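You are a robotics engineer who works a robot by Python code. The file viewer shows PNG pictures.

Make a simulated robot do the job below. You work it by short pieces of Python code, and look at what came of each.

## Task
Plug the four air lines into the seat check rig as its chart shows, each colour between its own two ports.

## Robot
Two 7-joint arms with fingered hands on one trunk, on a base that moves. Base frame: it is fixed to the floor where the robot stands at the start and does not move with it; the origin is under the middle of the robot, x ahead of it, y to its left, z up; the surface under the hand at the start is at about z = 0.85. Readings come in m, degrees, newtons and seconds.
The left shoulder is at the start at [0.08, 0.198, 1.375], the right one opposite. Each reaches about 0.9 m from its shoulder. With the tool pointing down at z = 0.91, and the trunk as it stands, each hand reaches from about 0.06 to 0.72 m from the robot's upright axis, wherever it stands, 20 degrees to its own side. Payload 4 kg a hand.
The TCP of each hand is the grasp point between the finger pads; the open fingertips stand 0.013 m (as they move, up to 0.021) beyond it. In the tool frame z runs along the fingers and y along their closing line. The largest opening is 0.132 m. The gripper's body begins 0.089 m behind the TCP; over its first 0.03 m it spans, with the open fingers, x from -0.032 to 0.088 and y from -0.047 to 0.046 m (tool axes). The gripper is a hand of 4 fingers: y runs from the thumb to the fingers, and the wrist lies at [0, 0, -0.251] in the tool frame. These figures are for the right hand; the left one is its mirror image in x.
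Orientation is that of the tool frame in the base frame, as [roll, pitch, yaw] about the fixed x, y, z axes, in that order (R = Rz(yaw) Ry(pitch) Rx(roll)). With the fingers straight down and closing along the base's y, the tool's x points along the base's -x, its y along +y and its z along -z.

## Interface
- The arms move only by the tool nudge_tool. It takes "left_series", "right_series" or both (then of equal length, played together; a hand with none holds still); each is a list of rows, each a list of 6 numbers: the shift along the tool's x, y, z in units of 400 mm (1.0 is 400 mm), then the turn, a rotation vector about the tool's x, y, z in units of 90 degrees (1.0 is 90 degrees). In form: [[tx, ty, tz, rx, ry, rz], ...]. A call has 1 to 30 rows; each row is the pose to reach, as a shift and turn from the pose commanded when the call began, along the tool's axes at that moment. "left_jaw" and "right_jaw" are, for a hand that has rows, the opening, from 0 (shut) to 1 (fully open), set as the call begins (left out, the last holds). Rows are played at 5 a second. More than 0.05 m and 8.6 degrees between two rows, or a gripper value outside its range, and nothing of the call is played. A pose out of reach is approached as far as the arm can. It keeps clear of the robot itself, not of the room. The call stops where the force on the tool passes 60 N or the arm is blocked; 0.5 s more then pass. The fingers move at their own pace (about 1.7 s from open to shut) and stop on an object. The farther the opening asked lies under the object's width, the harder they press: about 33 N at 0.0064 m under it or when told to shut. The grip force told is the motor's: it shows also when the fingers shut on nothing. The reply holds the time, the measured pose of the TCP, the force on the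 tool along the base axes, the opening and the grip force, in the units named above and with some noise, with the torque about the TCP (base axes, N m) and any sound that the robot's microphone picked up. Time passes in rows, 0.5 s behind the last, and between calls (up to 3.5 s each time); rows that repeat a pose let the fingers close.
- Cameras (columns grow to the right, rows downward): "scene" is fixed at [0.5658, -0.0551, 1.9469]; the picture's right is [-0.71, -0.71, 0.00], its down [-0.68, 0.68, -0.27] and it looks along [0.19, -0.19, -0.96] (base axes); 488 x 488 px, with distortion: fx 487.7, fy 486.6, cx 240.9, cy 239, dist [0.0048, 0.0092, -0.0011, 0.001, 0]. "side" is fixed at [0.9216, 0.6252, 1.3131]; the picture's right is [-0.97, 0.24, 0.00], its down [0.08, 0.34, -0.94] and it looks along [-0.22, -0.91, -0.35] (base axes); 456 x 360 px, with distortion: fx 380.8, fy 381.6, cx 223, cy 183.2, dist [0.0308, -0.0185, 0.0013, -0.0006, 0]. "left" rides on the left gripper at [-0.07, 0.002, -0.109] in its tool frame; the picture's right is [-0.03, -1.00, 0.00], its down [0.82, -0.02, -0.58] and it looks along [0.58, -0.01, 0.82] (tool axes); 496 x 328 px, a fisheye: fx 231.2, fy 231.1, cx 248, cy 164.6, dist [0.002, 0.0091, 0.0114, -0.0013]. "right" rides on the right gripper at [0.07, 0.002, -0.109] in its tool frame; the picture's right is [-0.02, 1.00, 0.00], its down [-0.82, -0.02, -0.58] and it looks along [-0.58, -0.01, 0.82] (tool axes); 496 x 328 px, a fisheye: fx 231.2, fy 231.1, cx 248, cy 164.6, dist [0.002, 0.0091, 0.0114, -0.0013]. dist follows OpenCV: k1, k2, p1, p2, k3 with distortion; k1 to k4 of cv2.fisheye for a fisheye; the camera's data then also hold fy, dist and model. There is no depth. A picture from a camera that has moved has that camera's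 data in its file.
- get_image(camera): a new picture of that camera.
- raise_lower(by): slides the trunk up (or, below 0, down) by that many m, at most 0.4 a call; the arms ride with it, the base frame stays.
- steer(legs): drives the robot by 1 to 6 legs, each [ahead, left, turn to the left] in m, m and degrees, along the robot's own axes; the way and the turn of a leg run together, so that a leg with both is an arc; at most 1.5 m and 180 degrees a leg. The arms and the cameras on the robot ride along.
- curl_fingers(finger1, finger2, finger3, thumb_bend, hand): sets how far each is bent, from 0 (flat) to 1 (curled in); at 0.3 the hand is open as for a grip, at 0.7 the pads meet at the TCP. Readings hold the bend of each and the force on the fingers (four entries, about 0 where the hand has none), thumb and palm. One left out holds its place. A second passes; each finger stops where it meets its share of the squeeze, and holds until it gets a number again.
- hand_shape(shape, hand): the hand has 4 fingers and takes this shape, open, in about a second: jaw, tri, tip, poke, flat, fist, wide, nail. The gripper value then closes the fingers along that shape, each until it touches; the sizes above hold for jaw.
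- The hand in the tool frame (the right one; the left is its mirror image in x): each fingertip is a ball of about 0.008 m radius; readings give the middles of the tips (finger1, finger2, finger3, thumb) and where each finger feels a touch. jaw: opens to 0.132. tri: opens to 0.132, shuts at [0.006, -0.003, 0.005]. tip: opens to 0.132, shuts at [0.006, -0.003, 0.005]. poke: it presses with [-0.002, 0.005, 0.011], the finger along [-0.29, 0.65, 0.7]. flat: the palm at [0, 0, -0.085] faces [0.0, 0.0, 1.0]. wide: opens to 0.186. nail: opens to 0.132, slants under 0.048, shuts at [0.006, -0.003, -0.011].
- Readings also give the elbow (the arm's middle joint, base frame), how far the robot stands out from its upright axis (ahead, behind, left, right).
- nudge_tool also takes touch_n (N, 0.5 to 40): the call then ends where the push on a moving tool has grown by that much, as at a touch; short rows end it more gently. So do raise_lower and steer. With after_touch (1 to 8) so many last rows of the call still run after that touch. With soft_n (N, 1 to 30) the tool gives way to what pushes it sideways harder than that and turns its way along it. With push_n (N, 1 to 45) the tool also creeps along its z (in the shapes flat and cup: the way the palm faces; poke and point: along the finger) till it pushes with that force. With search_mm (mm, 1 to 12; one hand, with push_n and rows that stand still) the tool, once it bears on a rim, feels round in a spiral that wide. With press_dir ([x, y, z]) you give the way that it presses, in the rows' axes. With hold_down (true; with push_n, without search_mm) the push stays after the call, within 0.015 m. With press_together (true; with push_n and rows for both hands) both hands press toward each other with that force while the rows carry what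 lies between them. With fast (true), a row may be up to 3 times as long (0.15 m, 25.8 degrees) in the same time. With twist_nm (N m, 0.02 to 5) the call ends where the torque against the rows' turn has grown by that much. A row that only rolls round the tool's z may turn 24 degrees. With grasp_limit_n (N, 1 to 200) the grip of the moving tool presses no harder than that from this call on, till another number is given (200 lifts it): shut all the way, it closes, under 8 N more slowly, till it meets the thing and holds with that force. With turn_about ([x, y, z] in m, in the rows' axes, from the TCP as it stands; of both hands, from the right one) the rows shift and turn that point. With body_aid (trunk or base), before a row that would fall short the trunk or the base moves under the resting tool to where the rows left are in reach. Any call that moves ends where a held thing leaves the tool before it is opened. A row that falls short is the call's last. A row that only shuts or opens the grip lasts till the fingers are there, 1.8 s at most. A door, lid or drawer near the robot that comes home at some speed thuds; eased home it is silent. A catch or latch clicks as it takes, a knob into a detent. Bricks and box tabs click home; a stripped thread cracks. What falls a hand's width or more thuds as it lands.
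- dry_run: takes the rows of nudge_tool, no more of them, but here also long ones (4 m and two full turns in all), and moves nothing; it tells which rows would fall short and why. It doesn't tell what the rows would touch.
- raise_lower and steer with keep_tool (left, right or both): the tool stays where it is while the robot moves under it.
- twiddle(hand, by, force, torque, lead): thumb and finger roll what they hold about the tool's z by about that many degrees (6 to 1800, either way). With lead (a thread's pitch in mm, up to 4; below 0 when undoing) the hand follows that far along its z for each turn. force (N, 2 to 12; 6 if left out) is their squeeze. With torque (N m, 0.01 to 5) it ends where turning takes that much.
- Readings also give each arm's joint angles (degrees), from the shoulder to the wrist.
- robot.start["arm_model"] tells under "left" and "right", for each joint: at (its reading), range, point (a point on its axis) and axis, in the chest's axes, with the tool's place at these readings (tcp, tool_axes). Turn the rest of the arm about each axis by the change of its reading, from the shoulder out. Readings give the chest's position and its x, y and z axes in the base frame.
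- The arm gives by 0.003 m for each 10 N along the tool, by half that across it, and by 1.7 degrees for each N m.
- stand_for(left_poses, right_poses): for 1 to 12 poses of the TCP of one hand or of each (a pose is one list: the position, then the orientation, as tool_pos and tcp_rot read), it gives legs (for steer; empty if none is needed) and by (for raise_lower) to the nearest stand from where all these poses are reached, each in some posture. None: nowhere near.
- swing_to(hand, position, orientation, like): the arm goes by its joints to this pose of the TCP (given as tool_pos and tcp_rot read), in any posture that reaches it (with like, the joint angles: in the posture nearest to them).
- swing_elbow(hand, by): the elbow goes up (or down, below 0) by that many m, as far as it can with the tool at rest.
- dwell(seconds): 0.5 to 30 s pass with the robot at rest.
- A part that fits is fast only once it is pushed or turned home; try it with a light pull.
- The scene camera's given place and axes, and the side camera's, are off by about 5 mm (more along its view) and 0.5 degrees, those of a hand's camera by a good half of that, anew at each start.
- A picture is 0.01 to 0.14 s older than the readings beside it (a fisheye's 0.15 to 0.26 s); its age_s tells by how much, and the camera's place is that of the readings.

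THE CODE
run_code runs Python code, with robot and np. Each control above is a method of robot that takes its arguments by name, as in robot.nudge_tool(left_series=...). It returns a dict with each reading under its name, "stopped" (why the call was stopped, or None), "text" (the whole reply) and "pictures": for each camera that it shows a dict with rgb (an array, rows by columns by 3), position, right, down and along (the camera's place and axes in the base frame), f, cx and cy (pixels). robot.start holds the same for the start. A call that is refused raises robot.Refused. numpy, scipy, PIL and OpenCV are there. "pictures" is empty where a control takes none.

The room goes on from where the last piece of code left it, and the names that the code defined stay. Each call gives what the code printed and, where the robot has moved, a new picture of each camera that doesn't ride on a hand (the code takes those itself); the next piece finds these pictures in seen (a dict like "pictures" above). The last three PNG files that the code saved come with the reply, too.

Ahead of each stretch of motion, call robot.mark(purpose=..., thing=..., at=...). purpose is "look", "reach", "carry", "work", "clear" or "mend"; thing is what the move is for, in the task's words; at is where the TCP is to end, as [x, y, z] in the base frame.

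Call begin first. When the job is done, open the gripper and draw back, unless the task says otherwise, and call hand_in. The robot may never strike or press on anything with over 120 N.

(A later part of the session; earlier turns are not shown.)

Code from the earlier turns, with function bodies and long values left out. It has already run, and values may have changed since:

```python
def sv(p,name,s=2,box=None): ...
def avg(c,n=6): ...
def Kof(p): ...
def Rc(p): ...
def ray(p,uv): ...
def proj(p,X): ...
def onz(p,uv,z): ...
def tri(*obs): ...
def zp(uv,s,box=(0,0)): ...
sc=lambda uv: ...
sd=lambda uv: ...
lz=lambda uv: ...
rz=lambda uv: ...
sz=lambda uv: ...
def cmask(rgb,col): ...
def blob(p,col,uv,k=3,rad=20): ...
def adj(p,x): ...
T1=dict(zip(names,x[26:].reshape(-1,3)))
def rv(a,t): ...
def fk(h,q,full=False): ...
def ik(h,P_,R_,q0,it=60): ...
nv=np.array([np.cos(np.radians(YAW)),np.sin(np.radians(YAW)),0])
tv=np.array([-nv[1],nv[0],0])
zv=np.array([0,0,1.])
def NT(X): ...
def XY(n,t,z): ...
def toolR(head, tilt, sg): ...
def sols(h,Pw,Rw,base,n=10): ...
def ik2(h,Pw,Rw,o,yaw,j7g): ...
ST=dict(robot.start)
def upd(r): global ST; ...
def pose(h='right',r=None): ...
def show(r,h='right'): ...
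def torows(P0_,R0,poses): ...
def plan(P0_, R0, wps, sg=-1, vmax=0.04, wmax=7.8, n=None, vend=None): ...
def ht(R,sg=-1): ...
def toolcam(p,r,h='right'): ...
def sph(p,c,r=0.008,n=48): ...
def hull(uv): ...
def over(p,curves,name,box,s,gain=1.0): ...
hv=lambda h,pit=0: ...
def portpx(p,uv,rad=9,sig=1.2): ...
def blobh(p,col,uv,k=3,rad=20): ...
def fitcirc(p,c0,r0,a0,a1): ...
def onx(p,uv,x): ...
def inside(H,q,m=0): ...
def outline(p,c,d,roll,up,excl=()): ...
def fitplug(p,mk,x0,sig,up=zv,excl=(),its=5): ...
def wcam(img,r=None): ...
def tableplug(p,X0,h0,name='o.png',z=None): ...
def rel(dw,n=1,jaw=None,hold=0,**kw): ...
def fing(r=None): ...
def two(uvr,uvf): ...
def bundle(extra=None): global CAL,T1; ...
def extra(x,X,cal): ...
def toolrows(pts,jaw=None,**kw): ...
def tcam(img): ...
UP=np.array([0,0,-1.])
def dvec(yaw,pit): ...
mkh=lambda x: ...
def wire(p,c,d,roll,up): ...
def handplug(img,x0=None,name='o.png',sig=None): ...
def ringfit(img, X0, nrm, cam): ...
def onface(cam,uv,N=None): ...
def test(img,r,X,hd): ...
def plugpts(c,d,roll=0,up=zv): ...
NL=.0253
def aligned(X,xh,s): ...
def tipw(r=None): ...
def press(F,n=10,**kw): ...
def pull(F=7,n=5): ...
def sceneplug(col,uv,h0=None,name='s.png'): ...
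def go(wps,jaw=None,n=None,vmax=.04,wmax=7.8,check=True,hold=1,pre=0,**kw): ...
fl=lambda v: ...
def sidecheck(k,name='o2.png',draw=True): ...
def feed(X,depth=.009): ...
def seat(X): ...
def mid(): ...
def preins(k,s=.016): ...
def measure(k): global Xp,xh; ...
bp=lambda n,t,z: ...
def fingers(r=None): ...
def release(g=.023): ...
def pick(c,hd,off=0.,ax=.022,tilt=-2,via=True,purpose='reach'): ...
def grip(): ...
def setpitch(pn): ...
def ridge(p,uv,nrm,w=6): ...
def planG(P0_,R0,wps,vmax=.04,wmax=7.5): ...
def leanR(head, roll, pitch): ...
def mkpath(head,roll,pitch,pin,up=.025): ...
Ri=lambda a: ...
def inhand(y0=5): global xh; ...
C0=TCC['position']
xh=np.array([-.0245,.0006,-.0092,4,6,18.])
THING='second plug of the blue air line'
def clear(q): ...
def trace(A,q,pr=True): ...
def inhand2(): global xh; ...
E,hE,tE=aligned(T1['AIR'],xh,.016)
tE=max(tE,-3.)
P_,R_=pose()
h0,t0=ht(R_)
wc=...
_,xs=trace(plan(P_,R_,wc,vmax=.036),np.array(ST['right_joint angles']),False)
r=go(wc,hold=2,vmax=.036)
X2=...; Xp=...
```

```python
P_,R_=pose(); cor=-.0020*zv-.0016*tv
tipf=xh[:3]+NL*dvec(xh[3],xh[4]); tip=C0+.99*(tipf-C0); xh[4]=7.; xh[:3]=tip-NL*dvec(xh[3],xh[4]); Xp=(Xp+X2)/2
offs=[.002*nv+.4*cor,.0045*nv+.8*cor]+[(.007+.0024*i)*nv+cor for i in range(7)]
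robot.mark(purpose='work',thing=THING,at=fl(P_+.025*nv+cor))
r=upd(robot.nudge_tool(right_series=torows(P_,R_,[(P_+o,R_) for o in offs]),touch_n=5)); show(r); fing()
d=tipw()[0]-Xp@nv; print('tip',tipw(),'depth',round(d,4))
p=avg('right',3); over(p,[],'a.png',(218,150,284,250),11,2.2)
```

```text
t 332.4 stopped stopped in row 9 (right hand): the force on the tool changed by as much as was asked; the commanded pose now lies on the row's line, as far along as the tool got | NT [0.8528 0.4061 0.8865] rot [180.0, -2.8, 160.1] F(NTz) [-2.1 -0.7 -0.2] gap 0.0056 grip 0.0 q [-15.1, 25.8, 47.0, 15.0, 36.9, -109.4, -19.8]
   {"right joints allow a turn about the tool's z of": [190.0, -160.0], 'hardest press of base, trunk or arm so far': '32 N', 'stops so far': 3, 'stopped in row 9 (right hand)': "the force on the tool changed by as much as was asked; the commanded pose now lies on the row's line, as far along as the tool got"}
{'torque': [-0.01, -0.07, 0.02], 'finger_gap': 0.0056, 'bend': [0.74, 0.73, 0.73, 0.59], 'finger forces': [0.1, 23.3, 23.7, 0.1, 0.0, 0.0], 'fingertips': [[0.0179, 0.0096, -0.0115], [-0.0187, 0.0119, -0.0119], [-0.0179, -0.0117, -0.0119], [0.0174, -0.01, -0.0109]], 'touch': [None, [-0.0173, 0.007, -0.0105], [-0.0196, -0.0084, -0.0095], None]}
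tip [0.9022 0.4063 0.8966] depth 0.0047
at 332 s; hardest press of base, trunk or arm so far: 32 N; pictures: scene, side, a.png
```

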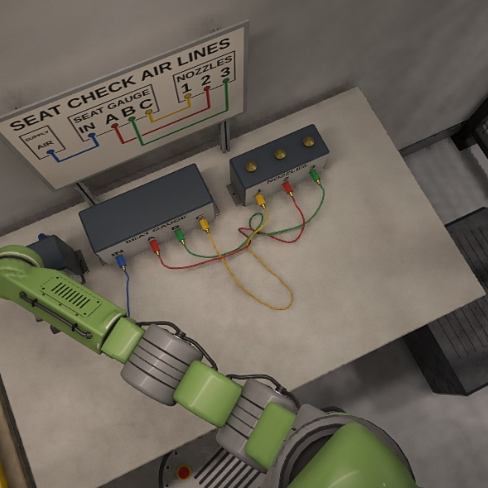

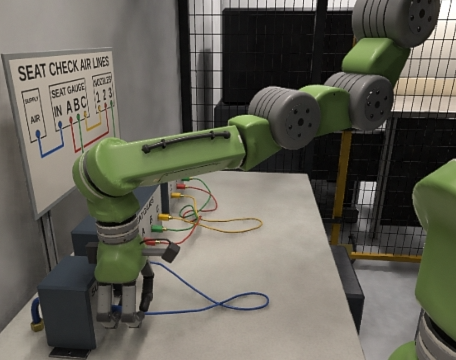

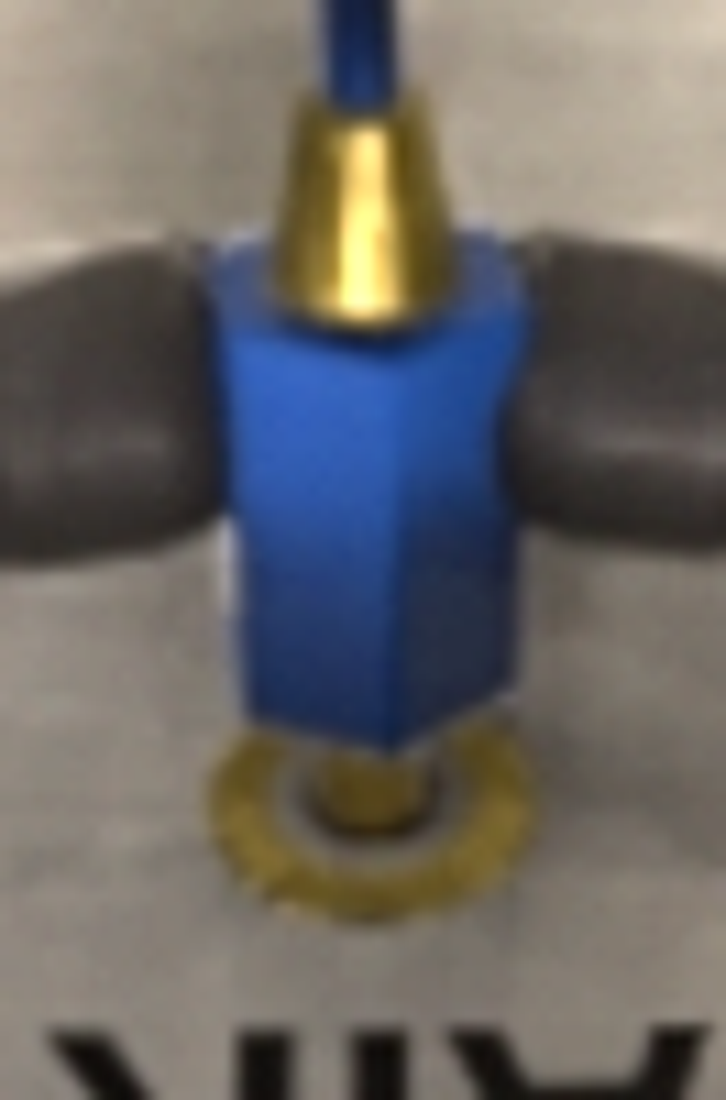

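```python
P_,R_=pose()
A=[(P_+.002*zv*min(1,i/3),R_) for i in range(1,10)]
r=upd(robot.nudge_tool(right_series=torows(P_,R_,A),push_n=25,press_dir=[float(v) for v in R_.T@nv])); show(r); fing()
ok='snap' in r['text']; print('snap',ok,'depth',round(tipw()[0]-Xp@nv,4))
if ok: r=pull(); print('depth after pull',round(tipw()[0]-Xp@nv,4))
p=avg('right',3); over(p,[],'o2.png',(195,145,315,285),7,2.); sv(p,'right.png',2)
```

```text
t 334.6 stopped None | NT [0.8634 0.4055 0.8885] rot [-179.7, -2.9, 160.4] F(NTz) [-23.2  -1.7   1.8] gap 0.006 grip 0.0 q [-14.4, 31.9, 40.8, 13.4, 35.8, -107.7, -21.6]
   {"right joints allow a turn about the tool's z of": [190.0, -150.0], 'heard': 'snap', 'hardest press of base, trunk or arm so far': '32 N', 'stops so far': 3}
{'torque': [-0.07, -0.21, -0.01], 'finger_gap': 0.006, 'bend': [0.74, 0.73, 0.73, 0.59], 'finger forces': [0.0, 24.6, 26.0, 0.0, 0.0, 0.0], 'fingertips': [[0.0179, 0.0096, -0.0115], [-0.0187, 0.0119, -0.0119], [-0.0179, -0.0117, -0.0119], [0.0174, -0.01, -0.0109]], 'touch': [None, [-0.0182, 0.0077, -0.0118], [-0.0182, -0.0076, -0.0101], None]}
snap True depth 0.0152
t 335.9 stopped None | NT [0.8593 0.404  0.8902] rot [-179.9, -3.0, 160.2] F(NTz) [10.   0.9 -1.6] gap 0.006 grip 0.0 q [-14.8, 27.4, 46.2, 14.1, 36.9, -109.5, -20.1]
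   {"right joints allow a turn about the tool's z of": [190.0, -160.0], 'hardest press of base, trunk or arm so far': '32 N', 'stops so far': 3}
tip [0.9087 0.4043 0.9001]
depth after pull 0.0112
at 336 s; hardest press of base, trunk or arm so far: 32 N; pictures: scene, side, o2.png, right.png
```

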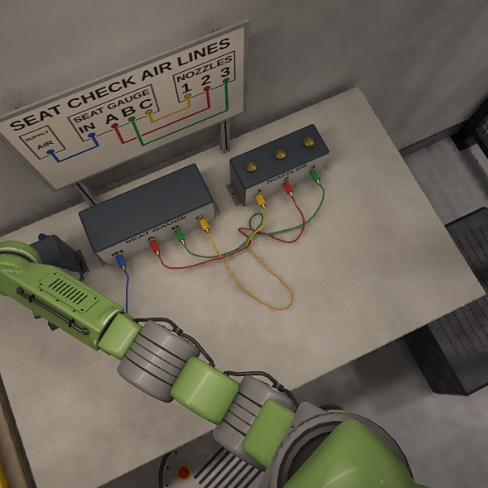

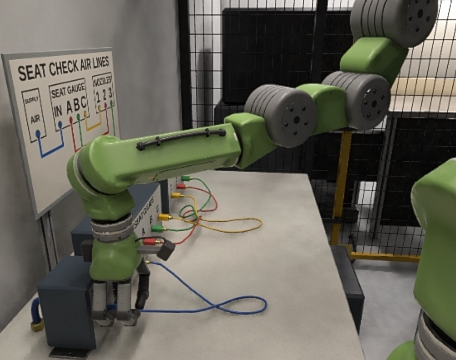

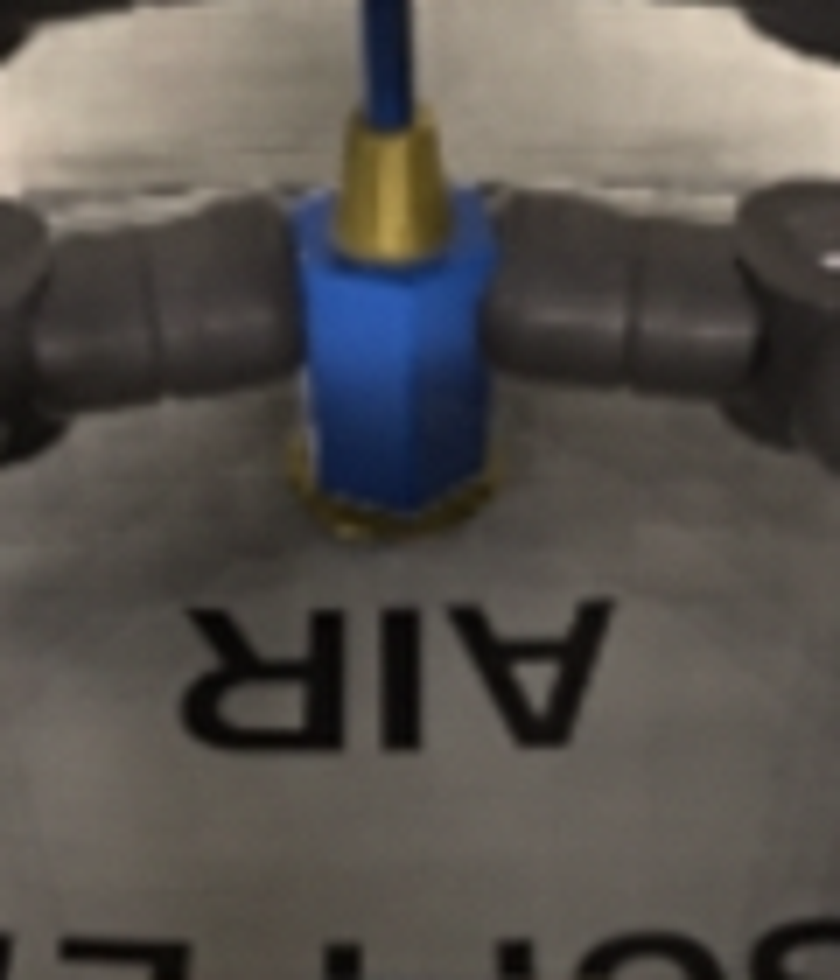

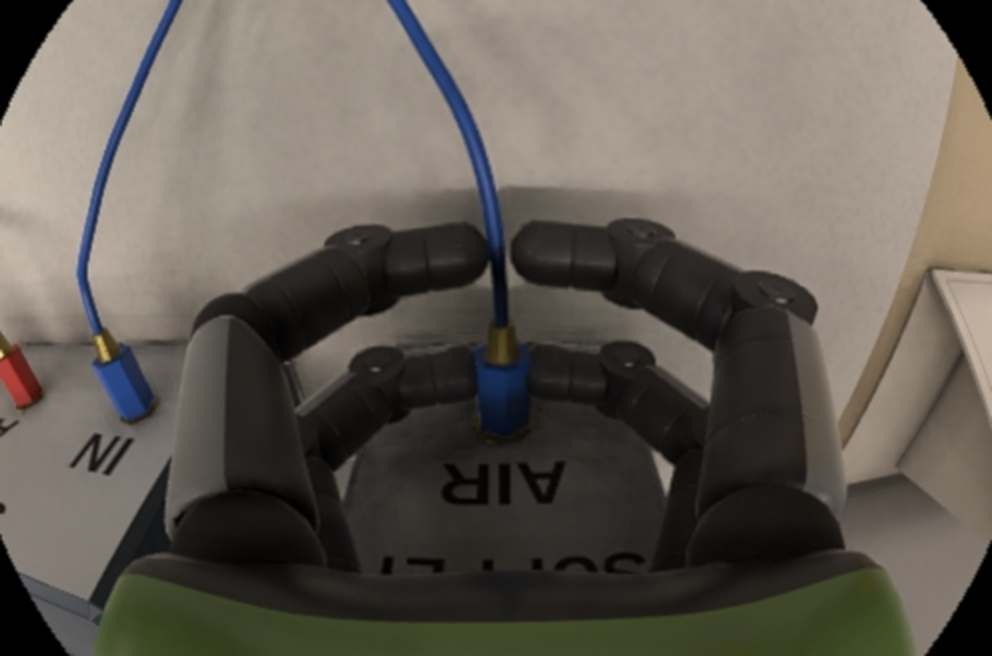

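```python
r=release(.040)
p=avg('right',1); p=avg('right',2); sv(p,'right.png',2)
```

```text
t 339.0 stopped None | NT [0.8588 0.404  0.89  ] rot [-179.8, -2.9, 160.2] F(NTz) [ 0.1 -0.4  0.2] gap 0.037 grip 0.1 q [-14.8, 28.0, 45.5, 14.0, 36.7, -109.3, -20.3]
   {"right joints allow a turn about the tool's z of": [190.0, -160.0], 'hardest press of base, trunk or arm so far': '32 N', 'stops so far': 3}
{'torque': [0.02, 0.0, 0.01], 'finger_gap': 0.037, 'bend': [0.62, 0.62, 0.62, 0.45], 'finger forces': [0.0, 0.0, 0.0, 0.1, 0.0, 0.1], 'fingertips': [[0.0178, 0.0285, -0.0107], [-0.0179, 0.028, -0.0107], [-0.0183, -0.027, -0.011], [0.0182, -0.0275, -0.0118]], 'touch': [None, [-0.0174, 0.0072, -0.0108], [-0.0176, -0.0084, -0.0101], None]}
at 339 s; hardest press of base, trunk or arm so far: 32 N; pictures: scene, side, right.png
```

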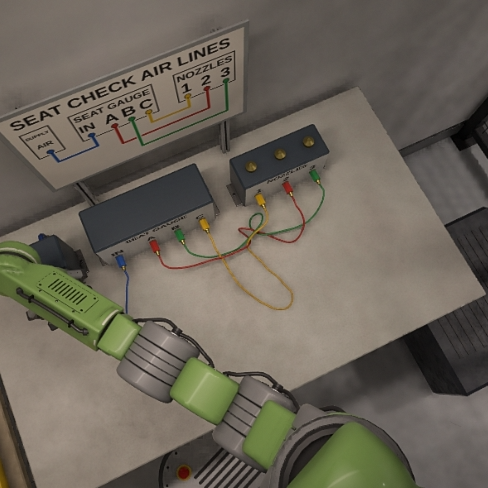

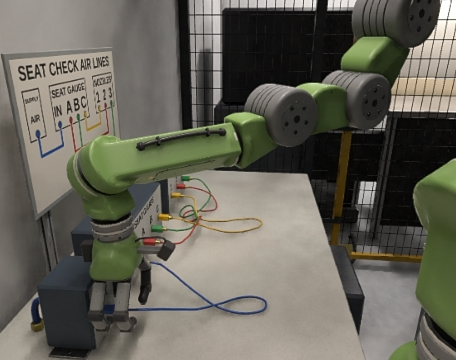

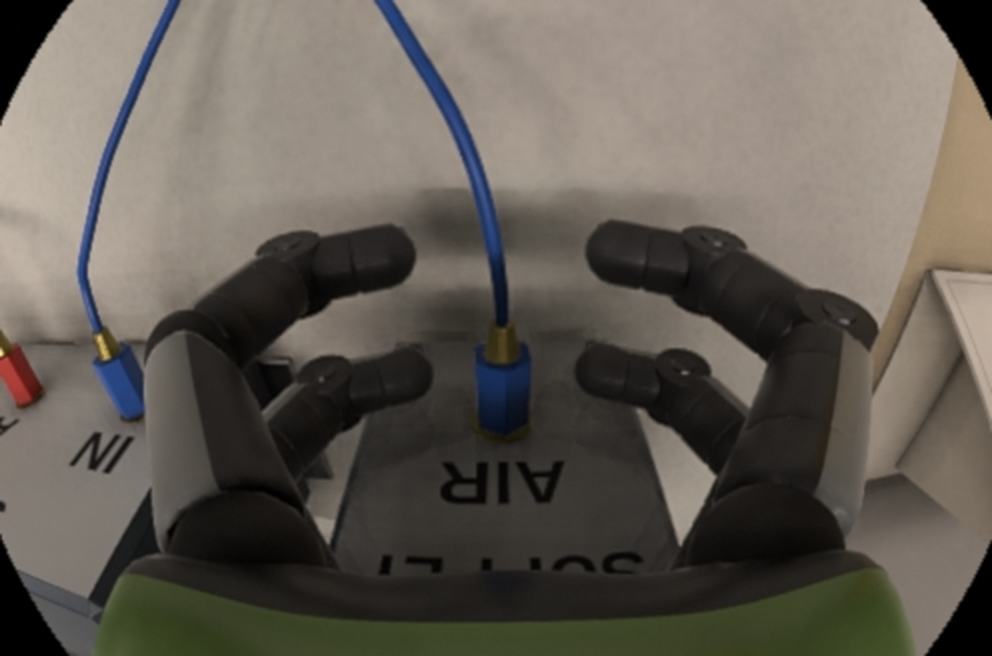

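```python
P_,R_=pose(); h0,t0=ht(R_); cp=np.array(ST['chest position'])
F=XY(.745,.43,.985)
wc=[(P_+.032*zv-.007*nv,h0,t0),(XY(.80,.415,.965),h0,0),(F,h0,0)]
_,xs=trace(plan(P_,R_,wc,vmax=.025),np.array(ST['right_joint angles']),False); print(xs); assert xs.min()>.028
robot.mark(purpose='clear',thing='blue air line',at=fl(F))
r=go(wc,jaw=.132,vmax=.025,hold=0); print(r.get('heard'))
ps=avg('scene',6); sv(ps,'a.png',3,(0,10,370,360)); pd=avg('side',6); sv(pd,'b.png',4,(0,130,290,360)); p=avg('right',3); sv(p,'right.png',2)
```

```text
[0.153 0.149 0.137 0.12  0.104 0.093 0.083 0.077 0.075]
9 rows t 341.3 stopped None | NT [0.7421 0.4303 0.9848] rot [-179.9, 0.2, 160.2] F(NTz) [ 0.3 -0.3 -0.1] gap 0.132 grip 0.1 q [-26.5, -2.3, 88.0, 16.3, 45.1, -127.3, 1.5]
   {"right joints allow a turn about the tool's z of": [170.0, -200.0], 'hardest press of base, trunk or arm so far': '32 N', 'stops so far': 3}
None
at 341 s; hardest press of base, trunk or arm so far: 32 N; pictures: scene, side, a.png, b.png, right.png
```

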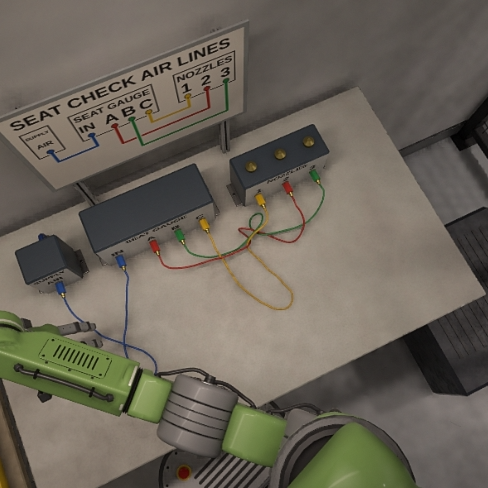

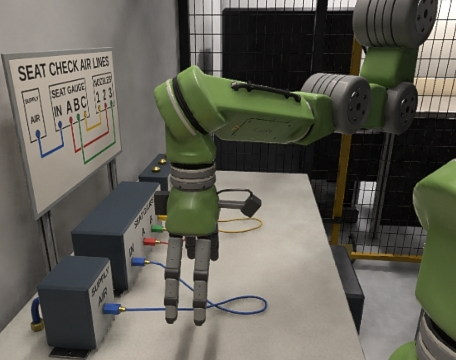

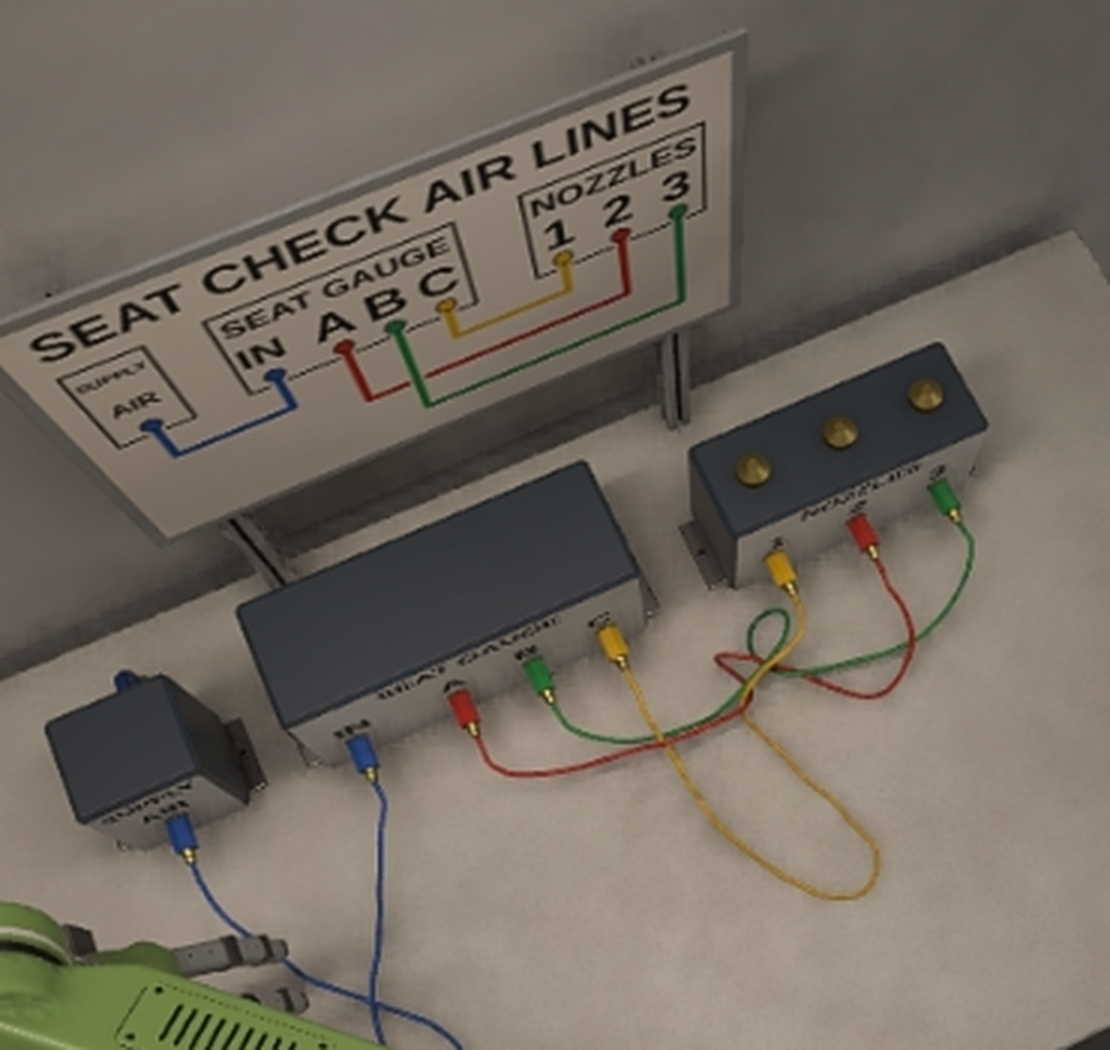

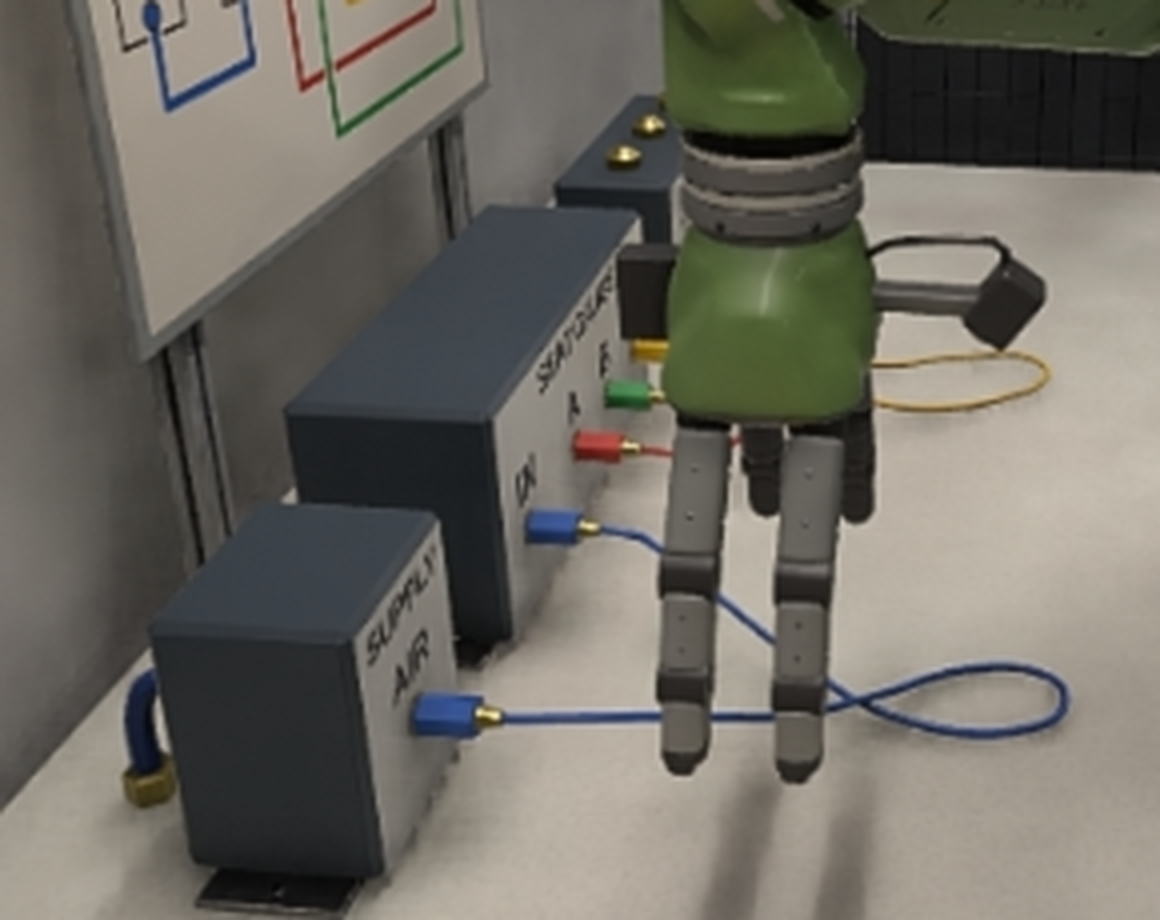

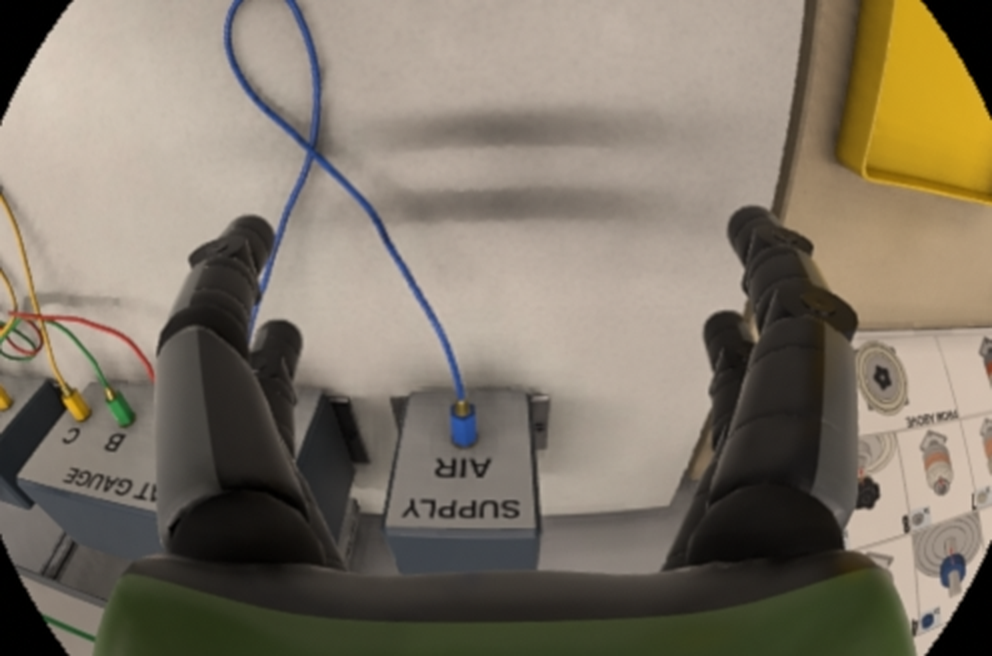

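Request:
hand_in()

```text
Handed in.
```

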